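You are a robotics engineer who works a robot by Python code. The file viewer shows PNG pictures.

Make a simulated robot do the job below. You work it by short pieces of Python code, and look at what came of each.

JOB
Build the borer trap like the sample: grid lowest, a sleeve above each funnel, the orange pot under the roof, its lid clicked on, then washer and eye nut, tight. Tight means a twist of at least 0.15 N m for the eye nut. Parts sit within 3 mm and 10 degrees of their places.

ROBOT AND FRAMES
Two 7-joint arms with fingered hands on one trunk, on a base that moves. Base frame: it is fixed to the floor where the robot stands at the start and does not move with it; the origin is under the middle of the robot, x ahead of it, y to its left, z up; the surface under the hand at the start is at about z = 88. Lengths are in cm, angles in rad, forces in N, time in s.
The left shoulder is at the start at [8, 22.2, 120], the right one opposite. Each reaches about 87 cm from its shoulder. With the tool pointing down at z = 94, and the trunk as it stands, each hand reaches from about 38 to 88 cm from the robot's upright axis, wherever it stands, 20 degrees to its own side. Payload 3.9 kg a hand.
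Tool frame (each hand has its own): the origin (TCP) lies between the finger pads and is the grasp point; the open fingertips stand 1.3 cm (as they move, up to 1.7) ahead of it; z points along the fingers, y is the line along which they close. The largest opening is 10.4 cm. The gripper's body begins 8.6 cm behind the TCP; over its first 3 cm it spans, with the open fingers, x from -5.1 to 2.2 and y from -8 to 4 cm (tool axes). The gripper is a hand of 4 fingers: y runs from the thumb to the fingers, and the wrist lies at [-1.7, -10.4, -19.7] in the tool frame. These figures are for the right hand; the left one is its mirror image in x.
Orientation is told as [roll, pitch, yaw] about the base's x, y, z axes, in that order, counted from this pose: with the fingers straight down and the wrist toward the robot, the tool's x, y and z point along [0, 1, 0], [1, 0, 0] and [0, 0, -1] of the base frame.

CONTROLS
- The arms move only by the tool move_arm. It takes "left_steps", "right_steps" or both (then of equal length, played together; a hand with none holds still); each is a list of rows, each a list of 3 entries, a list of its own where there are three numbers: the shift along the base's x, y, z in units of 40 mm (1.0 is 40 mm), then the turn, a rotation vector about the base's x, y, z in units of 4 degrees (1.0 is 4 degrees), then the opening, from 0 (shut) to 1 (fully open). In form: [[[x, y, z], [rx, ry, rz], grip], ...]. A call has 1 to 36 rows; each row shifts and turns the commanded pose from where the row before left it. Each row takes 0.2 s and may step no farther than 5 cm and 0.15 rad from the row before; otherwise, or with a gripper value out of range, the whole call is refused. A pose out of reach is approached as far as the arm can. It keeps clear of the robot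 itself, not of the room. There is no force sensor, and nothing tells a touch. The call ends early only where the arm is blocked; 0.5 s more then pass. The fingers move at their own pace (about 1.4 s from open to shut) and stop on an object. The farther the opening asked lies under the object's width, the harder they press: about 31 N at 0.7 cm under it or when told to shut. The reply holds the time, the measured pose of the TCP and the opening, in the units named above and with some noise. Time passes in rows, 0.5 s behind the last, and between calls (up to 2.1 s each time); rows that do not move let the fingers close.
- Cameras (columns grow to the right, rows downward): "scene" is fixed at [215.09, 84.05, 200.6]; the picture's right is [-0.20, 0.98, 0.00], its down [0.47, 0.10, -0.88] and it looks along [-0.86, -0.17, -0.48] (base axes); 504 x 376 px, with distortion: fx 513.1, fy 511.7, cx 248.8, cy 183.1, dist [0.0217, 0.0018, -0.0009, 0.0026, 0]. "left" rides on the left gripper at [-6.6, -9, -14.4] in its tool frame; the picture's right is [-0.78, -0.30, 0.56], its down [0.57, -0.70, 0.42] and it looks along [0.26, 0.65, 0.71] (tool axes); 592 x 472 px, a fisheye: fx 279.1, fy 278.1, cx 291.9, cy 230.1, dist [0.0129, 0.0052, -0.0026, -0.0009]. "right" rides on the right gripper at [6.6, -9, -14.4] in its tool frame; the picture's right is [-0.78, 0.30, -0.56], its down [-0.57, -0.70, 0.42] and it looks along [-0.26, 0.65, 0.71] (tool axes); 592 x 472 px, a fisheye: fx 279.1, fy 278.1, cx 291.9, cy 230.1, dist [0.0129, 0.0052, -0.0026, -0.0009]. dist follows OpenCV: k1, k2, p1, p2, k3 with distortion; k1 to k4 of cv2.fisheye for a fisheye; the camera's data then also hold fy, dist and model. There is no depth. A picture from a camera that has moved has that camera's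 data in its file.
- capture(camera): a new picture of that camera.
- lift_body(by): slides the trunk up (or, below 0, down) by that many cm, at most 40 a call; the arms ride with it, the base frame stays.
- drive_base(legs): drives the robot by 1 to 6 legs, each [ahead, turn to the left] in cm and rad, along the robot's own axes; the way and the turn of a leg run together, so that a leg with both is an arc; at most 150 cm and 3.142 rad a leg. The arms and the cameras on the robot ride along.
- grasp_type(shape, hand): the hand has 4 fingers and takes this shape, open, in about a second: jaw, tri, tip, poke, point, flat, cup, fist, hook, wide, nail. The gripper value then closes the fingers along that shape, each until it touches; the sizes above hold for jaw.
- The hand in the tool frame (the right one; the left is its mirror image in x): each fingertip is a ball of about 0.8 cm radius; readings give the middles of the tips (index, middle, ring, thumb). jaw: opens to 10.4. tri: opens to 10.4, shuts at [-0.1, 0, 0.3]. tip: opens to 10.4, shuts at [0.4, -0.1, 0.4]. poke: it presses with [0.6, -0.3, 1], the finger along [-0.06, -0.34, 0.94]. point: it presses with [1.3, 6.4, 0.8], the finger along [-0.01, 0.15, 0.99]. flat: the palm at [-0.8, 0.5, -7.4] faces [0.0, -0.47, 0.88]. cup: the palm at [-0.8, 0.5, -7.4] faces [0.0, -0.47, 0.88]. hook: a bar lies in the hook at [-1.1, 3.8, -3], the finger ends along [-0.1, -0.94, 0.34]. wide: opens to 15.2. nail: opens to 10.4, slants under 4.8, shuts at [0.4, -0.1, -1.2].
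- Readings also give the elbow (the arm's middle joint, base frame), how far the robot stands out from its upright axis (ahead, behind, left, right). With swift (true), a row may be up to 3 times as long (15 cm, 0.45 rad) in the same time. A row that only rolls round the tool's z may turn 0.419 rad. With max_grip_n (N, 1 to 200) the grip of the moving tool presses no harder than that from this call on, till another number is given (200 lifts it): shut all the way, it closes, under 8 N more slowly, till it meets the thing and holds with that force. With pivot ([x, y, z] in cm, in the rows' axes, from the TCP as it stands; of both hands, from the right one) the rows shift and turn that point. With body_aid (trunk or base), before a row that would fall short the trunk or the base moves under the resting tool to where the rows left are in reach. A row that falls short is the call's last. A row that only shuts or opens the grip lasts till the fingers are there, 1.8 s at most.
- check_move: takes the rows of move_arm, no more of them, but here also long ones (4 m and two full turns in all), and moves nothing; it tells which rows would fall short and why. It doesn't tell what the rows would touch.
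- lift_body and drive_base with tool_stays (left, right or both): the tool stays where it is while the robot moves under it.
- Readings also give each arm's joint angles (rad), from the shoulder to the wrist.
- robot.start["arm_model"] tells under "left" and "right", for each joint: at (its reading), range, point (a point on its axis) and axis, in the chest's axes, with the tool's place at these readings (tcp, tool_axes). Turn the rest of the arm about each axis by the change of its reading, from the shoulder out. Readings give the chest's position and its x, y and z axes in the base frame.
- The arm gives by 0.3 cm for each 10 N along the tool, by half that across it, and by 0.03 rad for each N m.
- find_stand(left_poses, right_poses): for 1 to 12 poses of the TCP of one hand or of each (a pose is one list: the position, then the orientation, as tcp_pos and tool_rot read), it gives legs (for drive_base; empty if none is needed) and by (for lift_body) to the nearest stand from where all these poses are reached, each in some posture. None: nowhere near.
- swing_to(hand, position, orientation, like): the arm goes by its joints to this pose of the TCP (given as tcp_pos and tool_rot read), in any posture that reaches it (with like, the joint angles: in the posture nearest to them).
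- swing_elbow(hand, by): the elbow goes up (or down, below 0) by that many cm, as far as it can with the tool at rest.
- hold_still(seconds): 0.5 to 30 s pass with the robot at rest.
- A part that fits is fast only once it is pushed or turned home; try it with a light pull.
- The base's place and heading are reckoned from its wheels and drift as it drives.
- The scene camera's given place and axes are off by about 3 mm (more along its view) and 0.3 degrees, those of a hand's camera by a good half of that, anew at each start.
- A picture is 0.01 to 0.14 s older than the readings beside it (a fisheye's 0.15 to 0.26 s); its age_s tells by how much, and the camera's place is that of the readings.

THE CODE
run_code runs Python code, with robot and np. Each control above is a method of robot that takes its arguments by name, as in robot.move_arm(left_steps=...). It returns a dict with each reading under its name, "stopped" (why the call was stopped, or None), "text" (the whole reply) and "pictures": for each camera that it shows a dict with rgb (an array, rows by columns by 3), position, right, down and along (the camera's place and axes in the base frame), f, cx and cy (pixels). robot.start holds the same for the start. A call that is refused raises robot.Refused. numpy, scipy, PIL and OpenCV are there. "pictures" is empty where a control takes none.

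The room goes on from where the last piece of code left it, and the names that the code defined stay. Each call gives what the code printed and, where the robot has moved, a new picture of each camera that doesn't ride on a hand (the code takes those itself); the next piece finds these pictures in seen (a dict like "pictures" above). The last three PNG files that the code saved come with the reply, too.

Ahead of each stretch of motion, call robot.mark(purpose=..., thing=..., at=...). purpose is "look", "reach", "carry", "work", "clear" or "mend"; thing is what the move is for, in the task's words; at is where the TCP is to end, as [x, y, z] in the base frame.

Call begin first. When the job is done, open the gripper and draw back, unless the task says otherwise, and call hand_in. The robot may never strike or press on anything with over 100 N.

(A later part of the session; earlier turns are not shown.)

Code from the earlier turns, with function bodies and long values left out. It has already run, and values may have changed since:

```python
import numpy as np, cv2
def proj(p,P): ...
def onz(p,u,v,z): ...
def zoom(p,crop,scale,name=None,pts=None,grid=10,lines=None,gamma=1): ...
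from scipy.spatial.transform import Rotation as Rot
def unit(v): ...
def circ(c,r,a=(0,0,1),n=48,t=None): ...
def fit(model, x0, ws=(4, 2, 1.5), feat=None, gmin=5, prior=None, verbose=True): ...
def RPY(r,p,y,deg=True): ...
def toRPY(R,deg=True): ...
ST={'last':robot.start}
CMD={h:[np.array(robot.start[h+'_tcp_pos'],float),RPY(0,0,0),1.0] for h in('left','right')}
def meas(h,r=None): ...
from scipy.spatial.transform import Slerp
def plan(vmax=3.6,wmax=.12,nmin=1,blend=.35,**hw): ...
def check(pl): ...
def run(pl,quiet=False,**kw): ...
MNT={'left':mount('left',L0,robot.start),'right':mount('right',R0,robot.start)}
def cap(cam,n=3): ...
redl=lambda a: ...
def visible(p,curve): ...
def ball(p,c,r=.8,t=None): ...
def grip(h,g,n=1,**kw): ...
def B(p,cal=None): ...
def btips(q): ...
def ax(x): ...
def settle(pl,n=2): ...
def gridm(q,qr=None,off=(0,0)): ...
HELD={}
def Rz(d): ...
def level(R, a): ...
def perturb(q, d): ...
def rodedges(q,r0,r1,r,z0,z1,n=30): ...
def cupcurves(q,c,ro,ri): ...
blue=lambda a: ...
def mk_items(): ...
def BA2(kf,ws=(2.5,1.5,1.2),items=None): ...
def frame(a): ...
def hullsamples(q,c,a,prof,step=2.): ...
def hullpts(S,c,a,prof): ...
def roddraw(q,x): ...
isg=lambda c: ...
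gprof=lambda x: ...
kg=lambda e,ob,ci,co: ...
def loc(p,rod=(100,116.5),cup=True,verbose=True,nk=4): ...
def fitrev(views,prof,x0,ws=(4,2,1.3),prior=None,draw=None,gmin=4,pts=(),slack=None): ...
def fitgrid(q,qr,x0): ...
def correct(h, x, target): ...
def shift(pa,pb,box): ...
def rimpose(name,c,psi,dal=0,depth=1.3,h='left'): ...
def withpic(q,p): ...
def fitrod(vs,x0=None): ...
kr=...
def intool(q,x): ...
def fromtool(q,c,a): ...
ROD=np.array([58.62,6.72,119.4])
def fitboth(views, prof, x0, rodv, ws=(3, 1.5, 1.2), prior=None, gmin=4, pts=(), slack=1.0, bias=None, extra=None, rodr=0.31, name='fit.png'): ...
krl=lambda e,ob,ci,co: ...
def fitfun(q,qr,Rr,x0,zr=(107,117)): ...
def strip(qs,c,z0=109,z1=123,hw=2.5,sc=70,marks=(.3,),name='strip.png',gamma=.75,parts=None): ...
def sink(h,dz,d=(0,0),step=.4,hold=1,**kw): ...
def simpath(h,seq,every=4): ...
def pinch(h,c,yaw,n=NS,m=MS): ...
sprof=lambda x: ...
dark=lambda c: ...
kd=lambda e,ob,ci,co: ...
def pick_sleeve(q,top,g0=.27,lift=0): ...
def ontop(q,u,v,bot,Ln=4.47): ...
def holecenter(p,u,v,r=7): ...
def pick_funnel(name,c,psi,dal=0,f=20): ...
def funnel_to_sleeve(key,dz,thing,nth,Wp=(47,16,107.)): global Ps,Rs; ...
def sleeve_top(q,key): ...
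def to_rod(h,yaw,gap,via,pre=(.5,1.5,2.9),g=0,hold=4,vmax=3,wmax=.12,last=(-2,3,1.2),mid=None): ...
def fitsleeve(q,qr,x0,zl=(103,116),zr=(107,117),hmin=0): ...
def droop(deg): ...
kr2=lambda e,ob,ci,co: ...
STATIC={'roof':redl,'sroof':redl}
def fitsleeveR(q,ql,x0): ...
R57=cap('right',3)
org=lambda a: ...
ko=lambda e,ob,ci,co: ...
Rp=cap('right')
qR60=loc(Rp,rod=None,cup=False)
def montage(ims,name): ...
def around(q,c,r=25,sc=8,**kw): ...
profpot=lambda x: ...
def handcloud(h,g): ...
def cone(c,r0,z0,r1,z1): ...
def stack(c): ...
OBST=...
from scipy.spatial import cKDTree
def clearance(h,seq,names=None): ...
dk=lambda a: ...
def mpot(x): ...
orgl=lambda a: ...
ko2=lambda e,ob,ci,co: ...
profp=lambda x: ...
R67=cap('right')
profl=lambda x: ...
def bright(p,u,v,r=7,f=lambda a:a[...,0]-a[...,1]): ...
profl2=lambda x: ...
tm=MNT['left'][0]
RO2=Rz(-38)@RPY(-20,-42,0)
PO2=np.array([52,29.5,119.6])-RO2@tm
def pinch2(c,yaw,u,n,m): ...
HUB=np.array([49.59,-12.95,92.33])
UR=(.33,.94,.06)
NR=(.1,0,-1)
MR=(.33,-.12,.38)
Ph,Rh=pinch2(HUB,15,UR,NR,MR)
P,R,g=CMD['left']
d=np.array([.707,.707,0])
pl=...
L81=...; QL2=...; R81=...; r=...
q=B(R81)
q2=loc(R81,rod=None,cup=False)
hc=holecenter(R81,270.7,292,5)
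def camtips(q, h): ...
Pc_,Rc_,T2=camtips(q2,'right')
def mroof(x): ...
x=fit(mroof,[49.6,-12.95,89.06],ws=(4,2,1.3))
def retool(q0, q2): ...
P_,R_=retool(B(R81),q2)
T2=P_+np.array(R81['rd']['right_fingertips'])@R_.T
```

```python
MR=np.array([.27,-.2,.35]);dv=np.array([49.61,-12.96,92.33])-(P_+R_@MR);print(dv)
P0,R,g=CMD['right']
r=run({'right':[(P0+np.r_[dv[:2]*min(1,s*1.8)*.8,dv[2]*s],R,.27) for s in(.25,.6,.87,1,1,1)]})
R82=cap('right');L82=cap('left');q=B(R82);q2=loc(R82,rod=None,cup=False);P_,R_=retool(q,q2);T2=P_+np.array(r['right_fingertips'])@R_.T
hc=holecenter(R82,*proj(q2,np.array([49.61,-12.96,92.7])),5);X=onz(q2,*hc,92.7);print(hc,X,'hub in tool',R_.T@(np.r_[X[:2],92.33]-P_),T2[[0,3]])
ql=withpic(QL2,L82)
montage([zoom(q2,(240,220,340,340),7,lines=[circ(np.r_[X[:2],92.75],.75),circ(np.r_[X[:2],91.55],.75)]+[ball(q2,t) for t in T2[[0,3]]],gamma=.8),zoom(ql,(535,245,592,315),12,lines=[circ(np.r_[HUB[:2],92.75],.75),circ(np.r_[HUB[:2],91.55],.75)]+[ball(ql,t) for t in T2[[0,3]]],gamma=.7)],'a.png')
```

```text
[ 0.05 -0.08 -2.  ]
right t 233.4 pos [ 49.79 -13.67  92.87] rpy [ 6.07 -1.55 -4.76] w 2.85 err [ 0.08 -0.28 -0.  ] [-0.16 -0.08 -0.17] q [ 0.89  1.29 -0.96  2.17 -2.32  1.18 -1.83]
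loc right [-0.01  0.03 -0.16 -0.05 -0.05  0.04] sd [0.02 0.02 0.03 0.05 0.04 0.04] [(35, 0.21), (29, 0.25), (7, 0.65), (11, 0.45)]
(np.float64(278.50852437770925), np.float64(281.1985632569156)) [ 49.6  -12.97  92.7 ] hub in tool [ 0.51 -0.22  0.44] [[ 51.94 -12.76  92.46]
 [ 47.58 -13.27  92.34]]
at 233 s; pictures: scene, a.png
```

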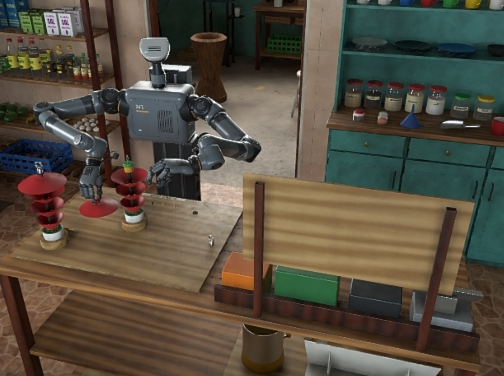

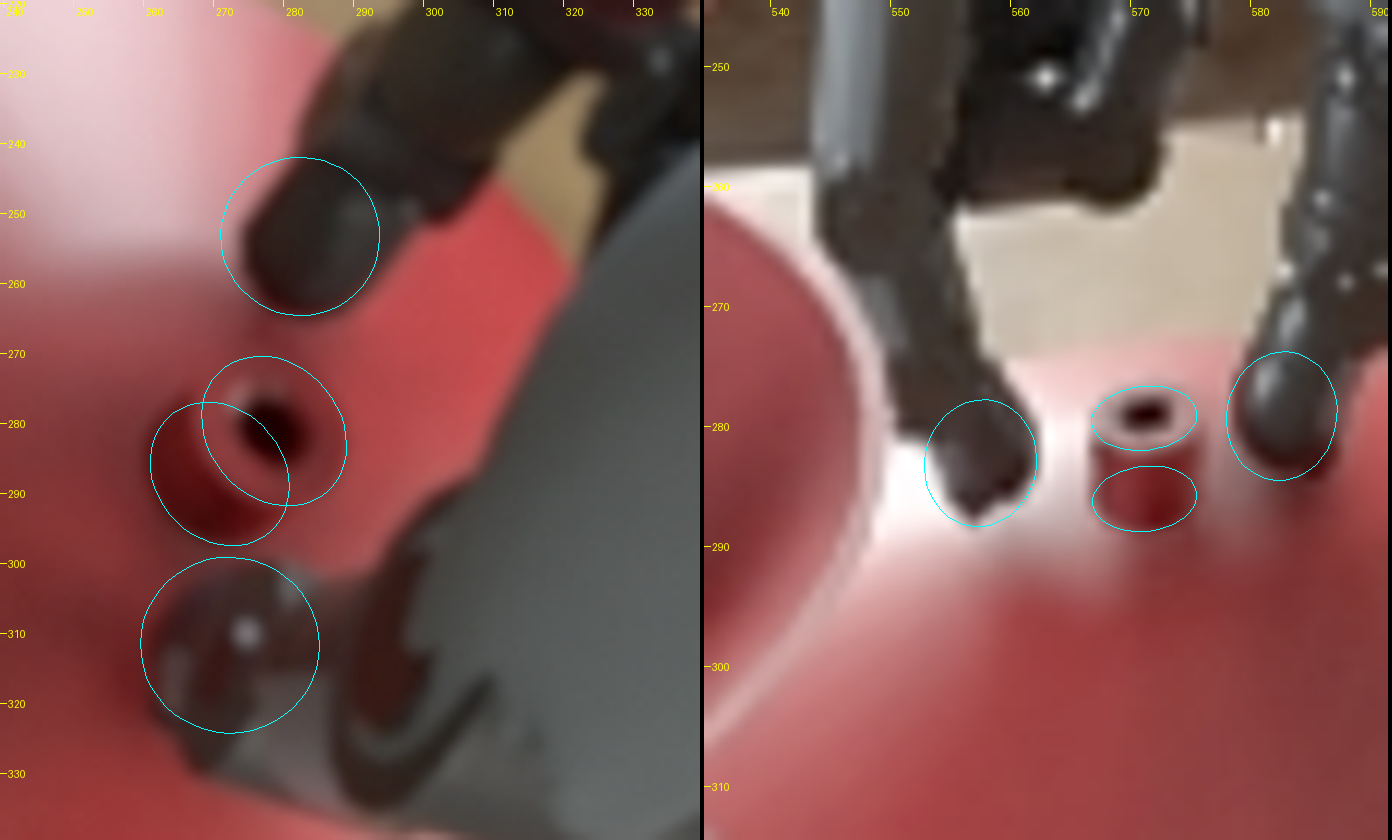

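```python
dv=R_@(np.array([.51,-.22,.44])-[.3,-.2,.33]);print(dv)
P0,R,g=CMD['right']
r=run({'right':[(P0+dv*[1,.9,1],R,.2)]*3})
R83=cap('right');L83=cap('left');q=B(R83);q2=loc(R83,rod=None,cup=False);P_,R_=retool(q,q2);T2=P_+np.array(r['right_fingertips'])@R_.T;print(r['right_fingertips'])
hc=holecenter(R83,*proj(q2,np.array([49.61,-12.96,92.7])),5);X=onz(q2,*hc,92.7);print(hc,X,'hub in tool',R_.T@(np.r_[X[:2],92.33]-P_),T2[[0,3]])
ql=withpic(QL2,L83)
montage([zoom(q2,(240,220,340,340),7,lines=[circ(np.r_[X[:2],92.75],.75),circ(np.r_[X[:2],91.55],.75)]+[ball(q2,t) for t in T2[[0,3]]],gamma=.8),zoom(ql,(535,245,592,315),12,lines=[circ(np.r_[HUB[:2],92.75],.75),circ(np.r_[HUB[:2],91.55],.75)]+[ball(ql,t) for t in T2[[0,3]]],gamma=.7)],'a.png')
```

```text
[ 0.    0.22 -0.09]
right t 234.5 pos [ 49.63 -13.25  92.82] rpy [ 6.25 -1.55 -4.7 ] w 2.26 err [-0.08 -0.06  0.04] [ 0.01 -0.09 -0.11] q [ 0.89  1.28 -0.96  2.17 -2.33  1.19 -1.83]
loc right [-0.17 -0.01 -0.12 -0.01  0.04 -0.03] sd [0.01 0.02 0.03 0.05 0.04 0.03] [(33, 0.23), (30, 0.39), (7, 0.08), (12, 0.28)]
[[0.82, 1.31, 0.34], [-1.07, -0.27, -5.23], [-3.03, -0.71, -6.0], [-0.04, -1.43, 0.09]]
(np.float64(283.60819672131146), np.float64(280.3701639344262)) [ 49.62 -12.99  92.7 ] hub in tool [0.2  0.04 0.42] [[ 50.93 -12.49  92.51]
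 [ 48.12 -13.15  92.59]]
at 234 s; pictures: scene, a.png
```

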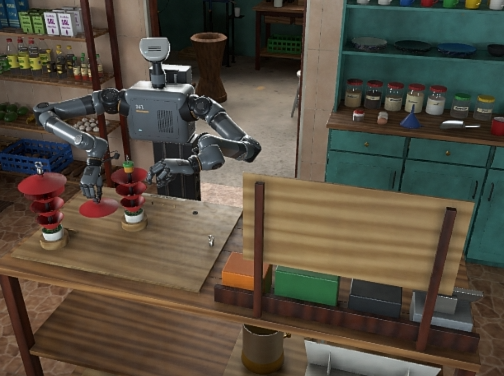

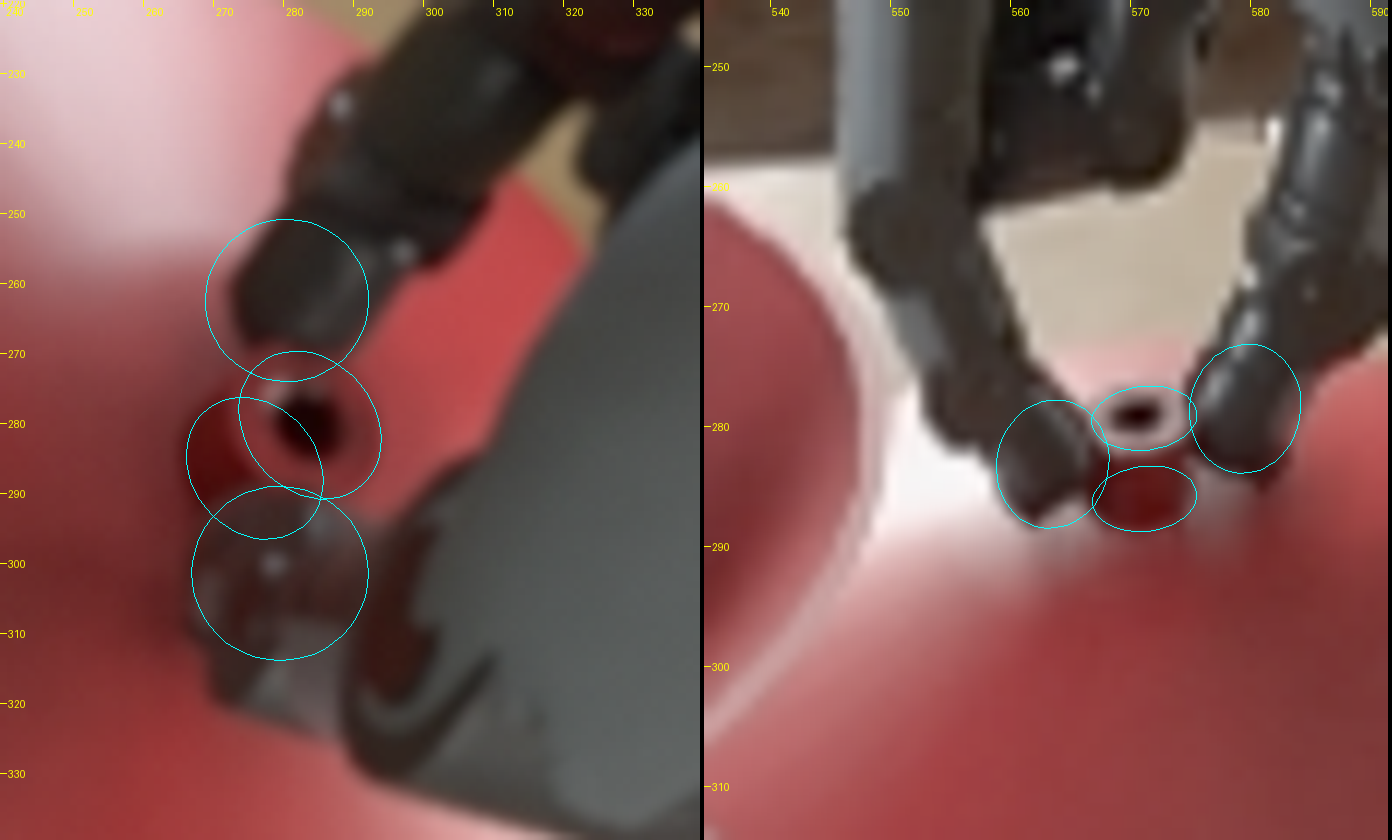

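```python
r=grip('right',0,4,max_grip_n=8)
def lookhub(tag):
    global q,q2,P_,R_,T2,X,ql,Rn,Ln
    Rn=cap('right');Ln=cap('left');q=B(Rn);q2=loc(Rn,rod=None,cup=False);P_,R_=retool(q,q2);T2=P_+np.array(ST['last']['right_fingertips'])@R_.T;print(ST['last']['right_fingertips'])
    hc=holecenter(Rn,283,281,7);hc=holecenter(Rn,*hc,5);X=onz(q2,*hc,92.7);print(hc,X,'hub in tool',R_.T@(np.r_[X[:2],92.33]-P_),T2[[0,3]])
    ql=withpic(QL2,Ln)
    montage([zoom(q2,(240,220,340,340),7,lines=[circ(np.r_[X[:2],92.75],.75),circ(np.r_[X[:2],91.55],.75)]+[ball(q2,t) for t in T2[[0,3]]],gamma=.8),zoom(ql,(535,245,592,315),12,lines=[circ(np.r_[HUB[:2],92.75],.75),circ(np.r_[HUB[:2],91.55],.75)],gamma=.7)],'a.png')
lookhub(84);R84,L84=Rn,Ln
```

```text
right t 235.4 pos [ 49.62 -13.26  92.84] rpy [ 6.25 -1.55 -4.7 ] w 2.11 err [-0.09 -0.07  0.06] [ 0.01 -0.09 -0.11] q [ 0.89  1.28 -0.96  2.17 -2.33  1.19 -1.83]
loc right [-0.2  -0.01 -0.12  0.06  0.01  0.04] sd [0.01 0.02 0.03 0.05 0.04 0.03] [(33, 0.17), (31, 0.4), (7, 0.3), (9, 0.41), (10, 0.36)]
[[0.82, 1.31, 0.34], [-1.08, -0.17, -5.7], [-3.0, -0.53, -6.38], [-0.04, -1.43, 0.09]]
(np.float64(284.0757895907473), np.float64(280.3947953736655)) [ 49.62 -13.01  92.7 ] hub in tool [0.16 0.07 0.44] [[ 50.9  -12.47  92.53]
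 [ 48.1  -13.13  92.61]]
at 235 s; pictures: scene, a.png
```

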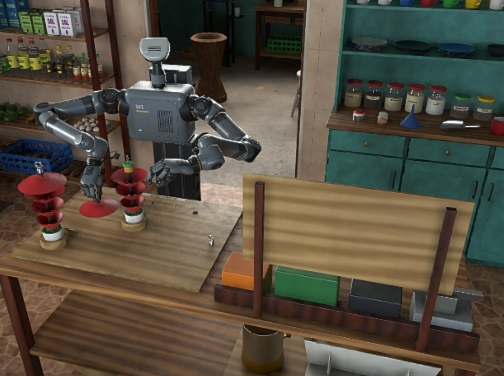

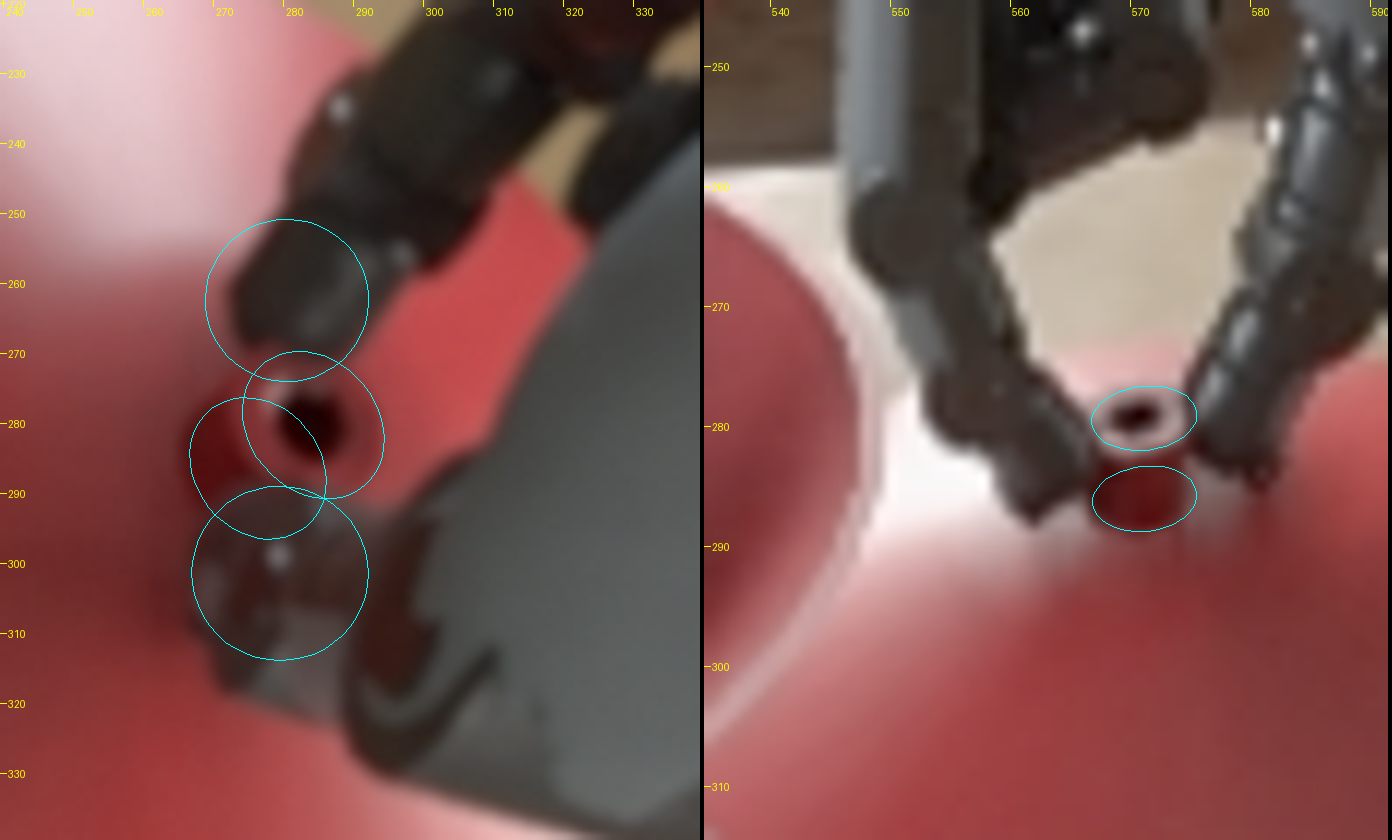

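```python
P,R,g=CMD['right']
robot.mark(purpose='carry',thing='roof',at=[58.7,6.4,117.6])
r=run({'right':[(P+[0,0,z],R,0) for z in(.25,.7,1.4,2.1,2.5,2.5,2.5)]})
print(STATIC.keys());STATIC.pop('roof',None)
R85=cap('right');L85=cap('left');q=B(R85);ql=withpic(QL2,L85);print(r['right_fingertips'])
hc=holecenter(R85,283,281,7);hc=holecenter(R85,*hc,5);print(hc)
profr=lambda x:[[(7.98,-3.62),(7.98,-3.52),(.75,-1.2)],[(.75,-1.2),(.75,0)]]
x=fitrev([(q,0,redl,kr),(ql,0,redl,kr)],profr,[49.75,-13.0,95.3,0,0],ws=(6,3,1.5,1.2),pts=[(q,-.05,*hc,.3)],slack=[1.5,1],draw=True)
```

```text
right t 237.2 pos [ 49.59 -13.17  95.16] rpy [ 6.13 -1.55 -4.64] w 1.69 err [-0.12  0.02 -0.12] [-0.1  -0.09 -0.06] q [ 0.92  1.3  -0.93  2.19 -2.26  1.21 -1.84]
dict_keys(['roof', 'sroof'])
[[0.76, 1.43, 0.27], [-1.09, -0.3, -5.37], [-3.02, -0.63, -6.14], [-0.02, -1.36, 0.14]]
(np.float64(282.7556836902801), np.float64(281.2305875892367))
fit [49.73, -12.876, 95.106, -0.043, -0.015] px [-0.73  0.37  0.57  1.  ] sd [0.072, 0.083, 0.055, 0.004, 0.004] [(199, 0.11), (33, 0.05)]
at 237 s; pictures: scene, fit.png
```

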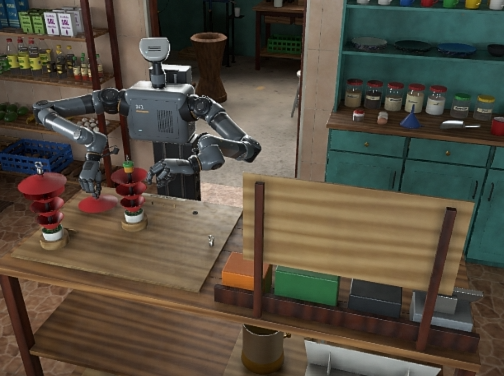

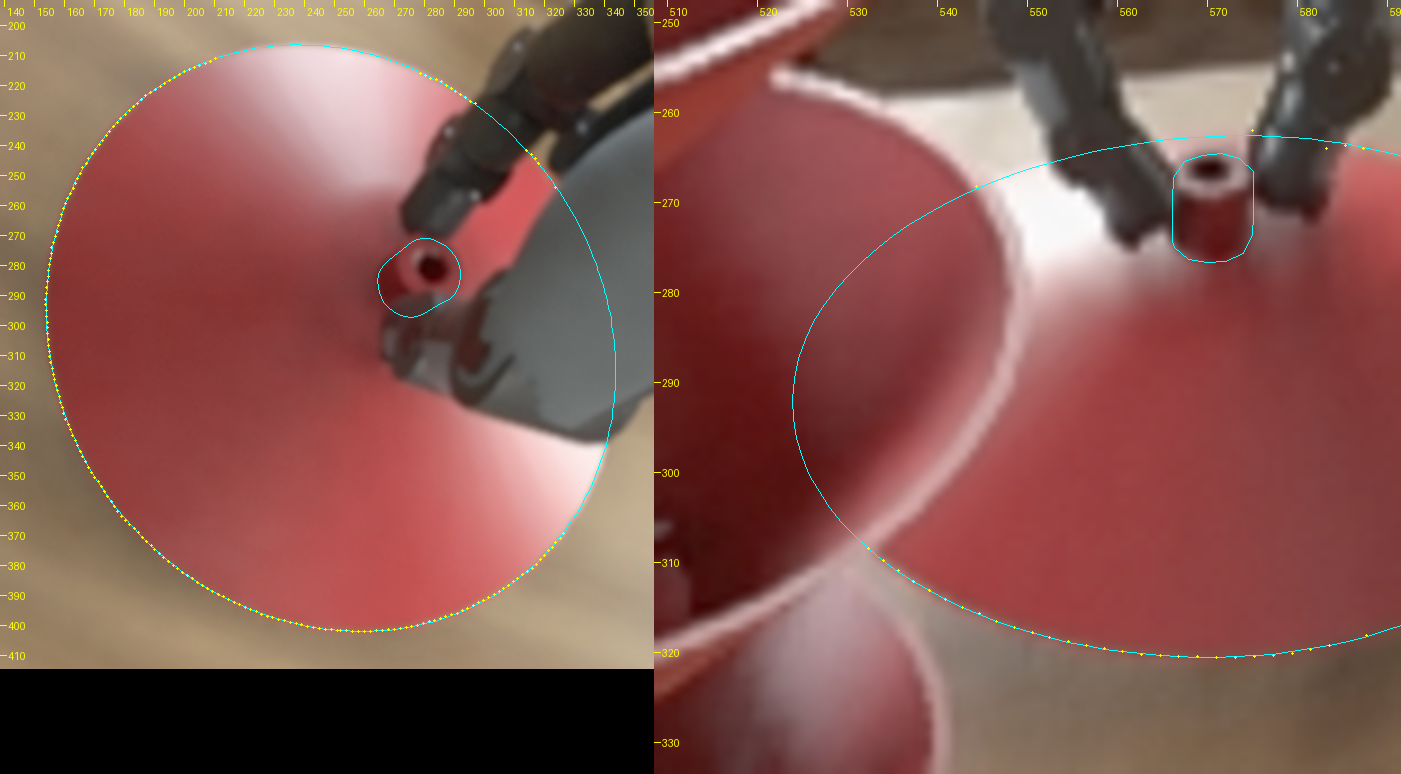

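```python
HELD['right']=intool(q,x);print(HELD['right'])
c,a=HELD['right'];P0,R0_,_=CMD['right']
Rt=level(Rz(22)@meas('right')[1],a);Pt=ROD+[0,0,3.1]-Rt@c;print(Pt,toRPY(Rt))
Rm=Slerp([0,1],Rot.from_matrix([R0_,Rt]))
pl=settle(plan(vmax=2.6,blend=.5,right=[([50.5,-12,112],Rm(.3).as_matrix(),0),([52,-8.5,124.6],Rm(.6).as_matrix(),0),(Pt+[0,0,2.4],Rt,0),(Pt,Rt,0)]),4)
def roofpts(P,R):
    cc=P+R@c;aa=R@a;return np.concatenate([circ(cc-aa*(1.5+2.12*t),.75+7.23*t,aa,n=80) for t in np.linspace(0,1,12)])
OBST['lefthand']=(lambda H:CMD['left'][0]+H[:,:3]@CMD['left'][1].T)(handcloud('left',.3))
for k in('stack','rod','pot','sample','lefthand'):
    T=cKDTree(OBST[k]);dd=[T.query(roofpts(P,R))[0].min() for P,R,g in pl['right']];print(k,round(min(dd),1),int(np.argmin(dd)))
simpath('right',pl['right']);r=check(pl)
```

```text
(array([0.23, 0.02, 0.15]), array([ 0.09, -0.01, -1.  ]))
[ 58.68   6.47 122.63] [ 5.1   0.83 17.37]
stack 4.3 8
rod 1.7 15
pot 4.2 20
sample 9.7 9
lefthand 6.8 20
0 [ 0.93  1.31 -0.92  2.19 -2.24  1.22 -1.86] 0.0 0.32 elb [ 24. -47. 119.] wr [ 39. -16. 115.]
4 [ 1.07  1.35 -0.79  2.15 -1.97  1.32 -2.03] 0.0 0.37 elb [ 24. -47. 122.] wr [ 39. -16. 125.]
8 [ 1.26  1.28 -0.71  1.99 -1.78  1.47 -2.19] 0.0 0.52 elb [ 26. -45. 125.] wr [ 41. -15. 135.]
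12 [ 1.52  1.14 -0.77  1.75 -1.69  1.57 -2.32] 0.0 0.44 elb [ 30. -41. 129.] wr [ 43. -12. 143.]
16 [ 1.68  0.84 -0.89  1.45 -1.75  1.53 -2.39] 0.0 0.48 elb [ 35. -33. 130.] wr [ 47.  -4. 144.]
20 [ 1.7   0.69 -0.94  1.31 -1.79  1.47 -2.44] 0.0 0.54 elb [ 36. -29. 129.] wr [ 50.   0. 142.]
24 [ 1.7   0.69 -0.94  1.31 -1.79  1.47 -2.44] 0.0 0.54 elb [ 36. -29. 129.] wr [ 50.   0. 142.]
rows 25 every row is in reach
right fingertips at the last pose, as now bent (base frame): [[59.7, 7.6, 122.4], [58.9, 4.8, 127.9], [59.2, 2.9, 128.4], [57.3, 6.0, 122.4]]
at 237 s; pictures: scene
```

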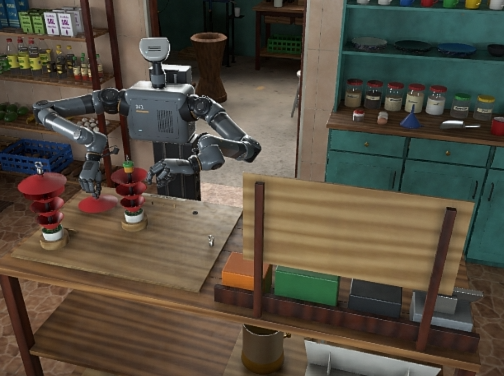

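```python
r=run(pl)
R86=cap('right');L86=cap('left');q=loc(R86,rod=None,cup=False);ql=withpic(QL2,L86);print(r['right_fingertips'],shift(L81,L86,(250,200,370,270)),shift(L81,L86,(455,380,540,435)))
x0=fromtool(B(R86),*HELD['right']);hc=holecenter(R86,283,281,7);hc=holecenter(R86,*hc,5);print(hc,x0)
x=fitrev([(q,0,redl,kr),(ql,0,redl,kr)],profr,x0,ws=(6,3,1.5,1.2),pts=[(q,-.05,*hc,.3)],slack=[1.5,.3],draw=True)
strip([ql,q],ROD,111,126,4,marks=(.3,.75,1.83))
```

```text
right t 242.3 pos [ 58.67   6.58 122.76] rpy [ 4.93  0.92 17.19] w 1.29 err [-0.01  0.11  0.13] [-0.19  0.03 -0.17] q [ 1.67  0.67 -0.9   1.3  -1.83  1.5  -2.44]
loc right [ 0.02 -0.07 -0.16  0.06 -0.04 -0.04] sd [0.02 0.03 0.03 0.01 0.01 0.01] [(166, 0.2), (62, 0.18), (127, 0.15), (119, 0.17)]
[[0.84, 1.28, 0.36], [-1.09, -0.3, -5.37], [-3.02, -0.63, -6.14], [0.06, -1.29, 0.13]] [-0.11 -0.14] [ 0.13 -0.25]
(np.float64(282.2365772811179), np.float64(281.2047398820984)) [ 58.72   6.88 122.66  -0.     0.  ]
fit [58.785, 6.827, 122.409, 0.067, 0.026] px [-0.93  0.24  0.12 -0.07] sd [0.023, 0.068, 0.024, 0.001, 0.002] [(213, 0.12), (98, 0.13)]
at 242 s; pictures: scene, fit.png, strip.png
```

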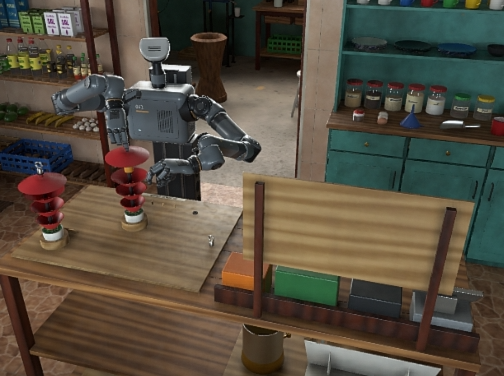

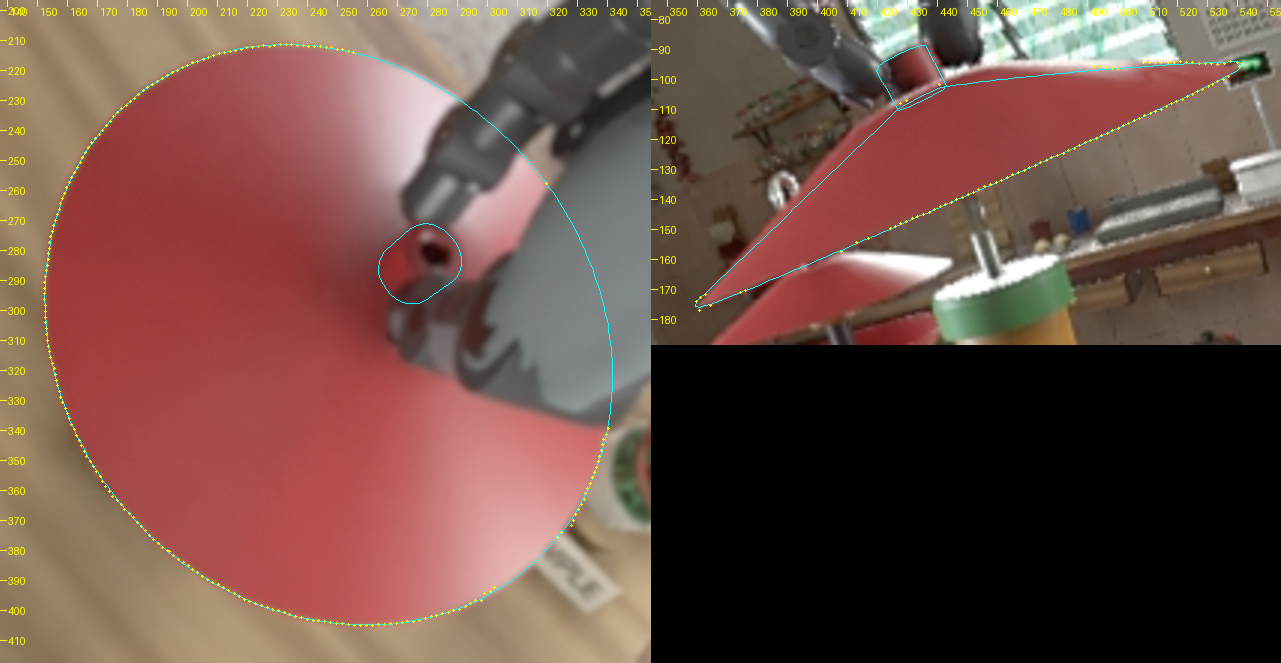

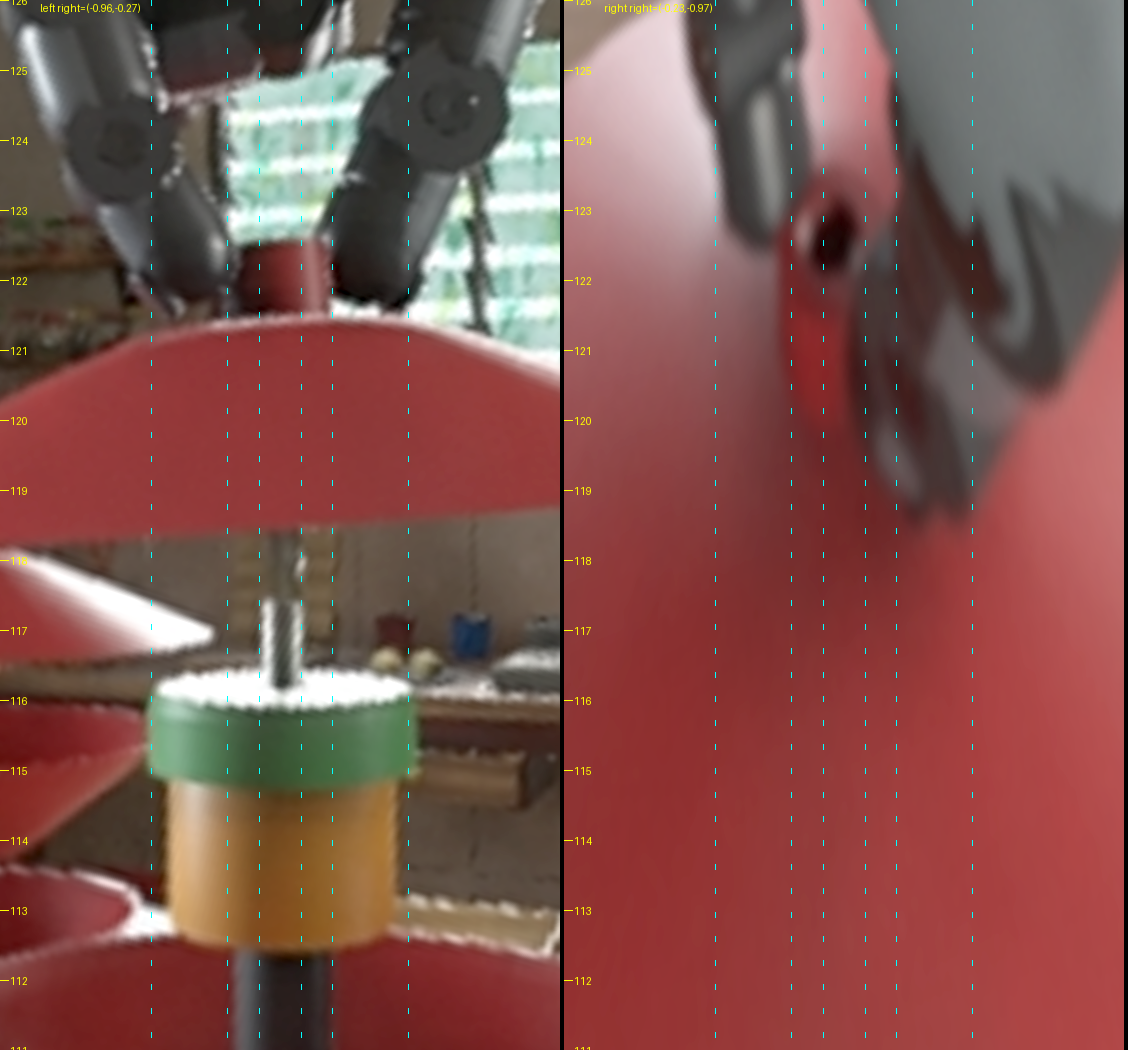

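```python
RODN=np.array([58.60,6.69,119.45])
profr=lambda x:[[(7.98,-3.62),(7.98,-3.52),(1.9,-1.2)],[(.75,-1.2),(.75,0)]]
Pc,Rc=correct('right',x,[58.64,6.72,121.55]);P0,R0_,_=CMD['right'];print(Pc-P0)
sl=Slerp([0,1],Rot.from_matrix([R0_,Rc]))
r=run({'right':[(np.r_[P0[:2]+(Pc[:2]-P0[:2])*min(1,s*1.6),P0[2]+(Pc[2]-P0[2])*s],sl(min(1,1.3*s)).as_matrix(),0) for s in(.25,.55,.85,1,1,1,1)]})
def lookroof(x0):
    global q,ql,x,Rn,Ln
    Rn=cap('right');Ln=cap('left');q=loc(Rn,rod=None,cup=False);ql=withpic(QL2,Ln);print(ST['last']['right_fingertips'],shift(L81,Ln,(250,200,370,270)),shift(L81,Ln,(455,380,540,435)))
    hc=holecenter(Rn,283,281,7);hc=holecenter(Rn,*hc,5);print(hc)
    x=fitrev([(q,0,redl,kr),(ql,0,redl,kr)],profr,x0,ws=(6,3,1.5,1.2),pts=[(q,-.05,*hc,.3)],slack=[1.5,.3],draw=True)
    print('hub bottom - rod tip',x[:3]-1.5*ax(x)-RODN,'tilt',np.degrees(x[3:5]))
    strip([ql,q],RODN,111,126,4,marks=(.3,.75,1.83))
lookroof([58.62,6.7,121.55,0,0]);R87,L87=Rn,Ln
```

```text
[-0.17 -0.12 -0.87]
right t 243.8 pos [ 58.6    6.23 121.69] rpy [ 5.61 -3.04 17.13] w 1.29 err [ 0.09 -0.12 -0.06] [ 0.14  0.31 -0.22] q [ 1.63  0.72 -0.89  1.42 -1.87  1.43 -2.39]
loc right [ 0.01  0.04 -0.17  0.07 -0.03  0.02] sd [0.02 0.02 0.03 0.01 0.01 0.01] [(58, 0.15), (135, 0.16), (151, 0.18), (152, 0.18)]
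[[0.84, 1.28, 0.36], [-1.09, -0.3, -5.37], [-3.02, -0.63, -6.14], [0.06, -1.29, 0.13]] [-0.1  -0.13] [ 0.12 -0.3 ]
(np.float64(282.6764751673673), np.float64(281.6006539000467))
fit [58.66, 6.683, 121.375, 0.007, -0.013] px [-0.21  1.3   0.2   0.04] sd [0.019, 0.061, 0.02, 0.001, 0.002] [(198, 0.12), (113, 0.18)]
hub bottom - rod tip [0.05 0.01 0.43] tilt [ 0.43 -0.75]
at 244 s; pictures: scene, fit.png, strip.png
```

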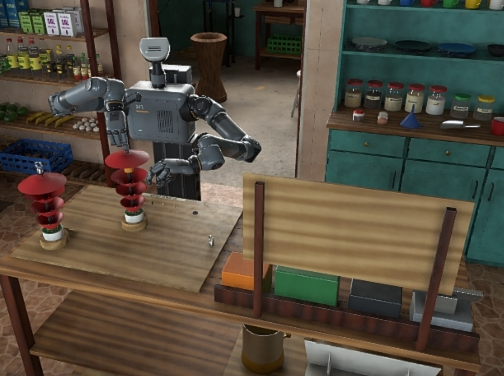

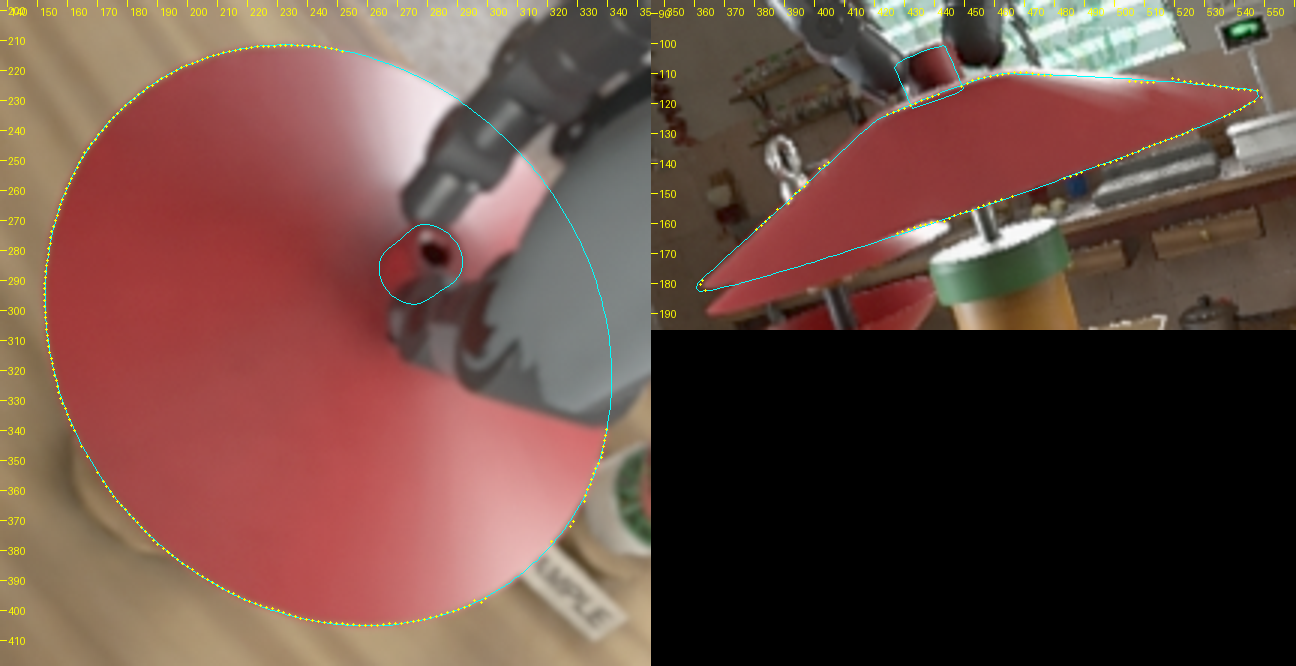

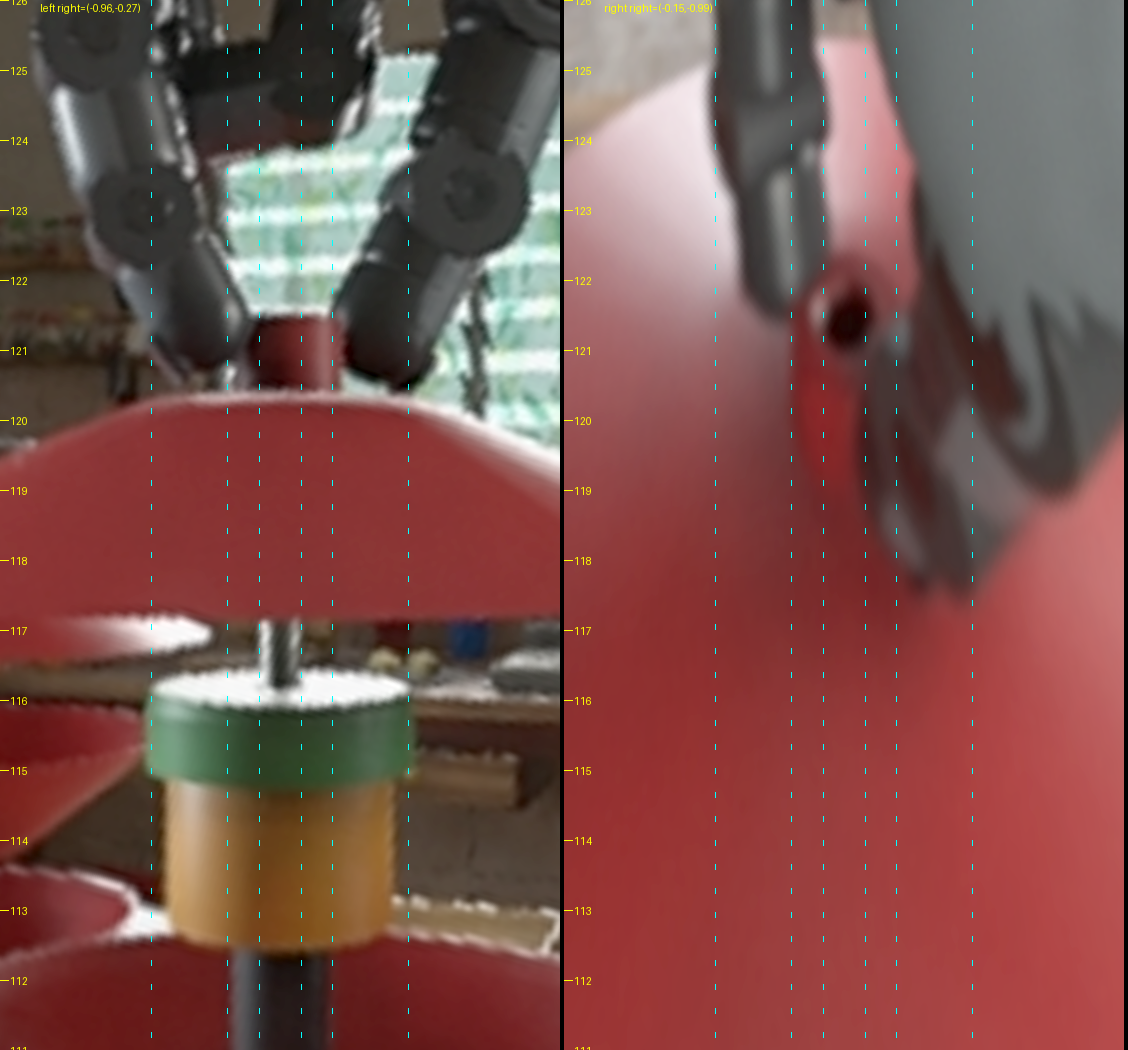

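```python
def outline(q,x,prof): return [(lambda c:np.r_[c,c[:1]])(hullpts(hullsamples(q,x[:3],ax(x),pf),x[:3],ax(x),pf)) for pf in prof(x)]
zoom(ql,(350,85,560,195),8,'a.png',lines=outline(ql,x,profr)+[np.array([RODN-[0,0,4],RODN+[0,0,3]])],gamma=.7)
strip([ql],RODN,115,124,9.5,sc=90,marks=(.3,.75,1.9,4,6,8),name='b.png')
```

```text
at 244 s; pictures: a.png, b.png
```

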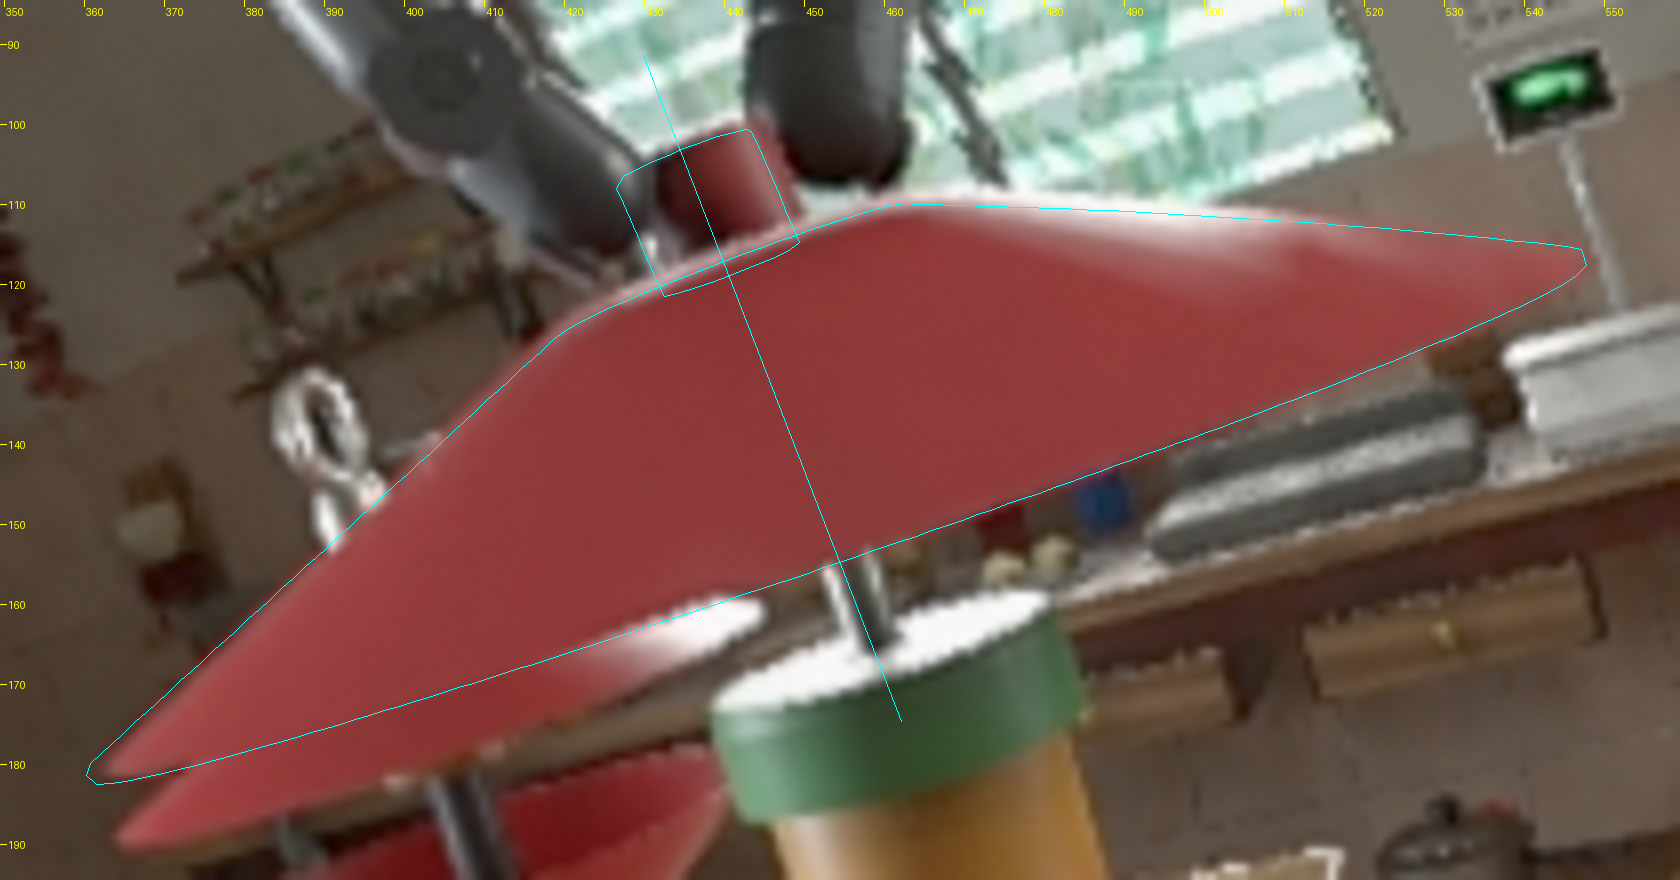

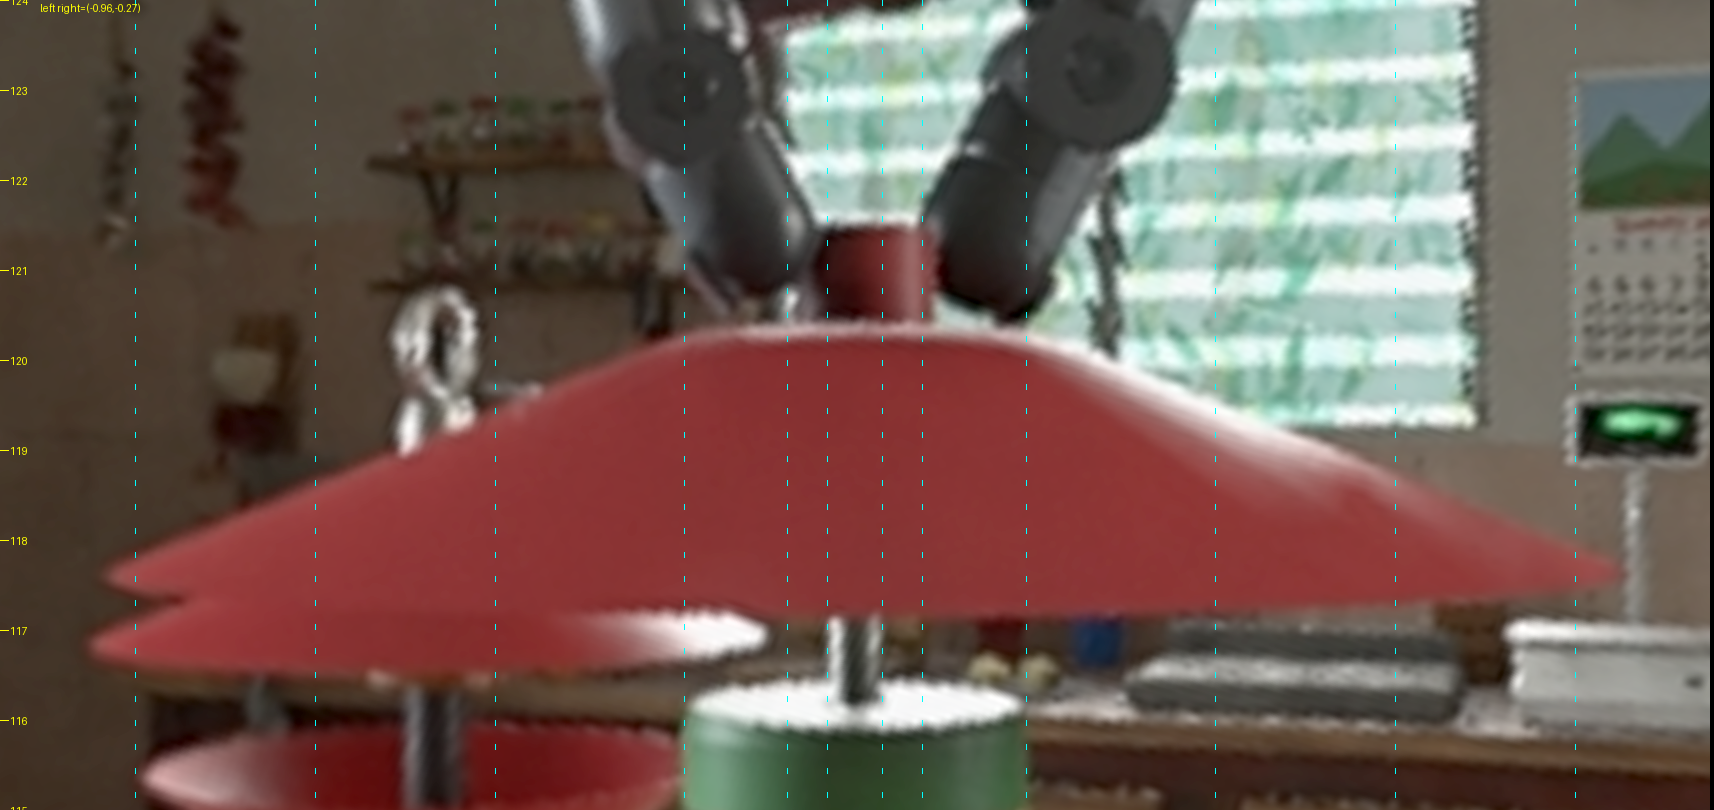

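```python
r=sink('right',2.2,(.08,.01),step=.28,hold=2)
lookroof([58.6,6.7,119.2,0,0]);R88,L88=Rn,Ln
```

```text
right t 245.9 pos [ 58.68   6.29 119.35] rpy [ 5.61 -3.04 17.13] w 1.3 err [ 0.09 -0.07 -0.2 ] [ 0.14  0.31 -0.22] q [ 1.59  0.73 -0.91  1.46 -1.89  1.4  -2.37]
loc right [-0.01 -0.05 -0.12 -0.02 -0.06  0.06] sd [0.02 0.02 0.03 0.01 0.01 0.01] [(61, 0.15), (120, 0.18), (168, 0.15), (173, 0.12)]
[[0.84, 1.28, 0.36], [-1.09, -0.3, -5.37], [-3.02, -0.63, -6.14], [0.05, -1.37, 0.2]] [-0.11 -0.14] [ 0.2  -0.39]
(np.float64(286.1701320750557), np.float64(280.9138976473442))
fit [58.638, 6.601, 119.042, 0.032, -0.022] px [ 1.41 -1.02  0.14  0.6 ] sd [0.022, 0.077, 0.019, 0.002, 0.002] [(202, 0.28), (63, 0.31)]
hub bottom - rod tip [-0.01 -0.06 -1.91] tilt [ 1.8  -1.27]
at 246 s; pictures: scene, fit.png, strip.png
```

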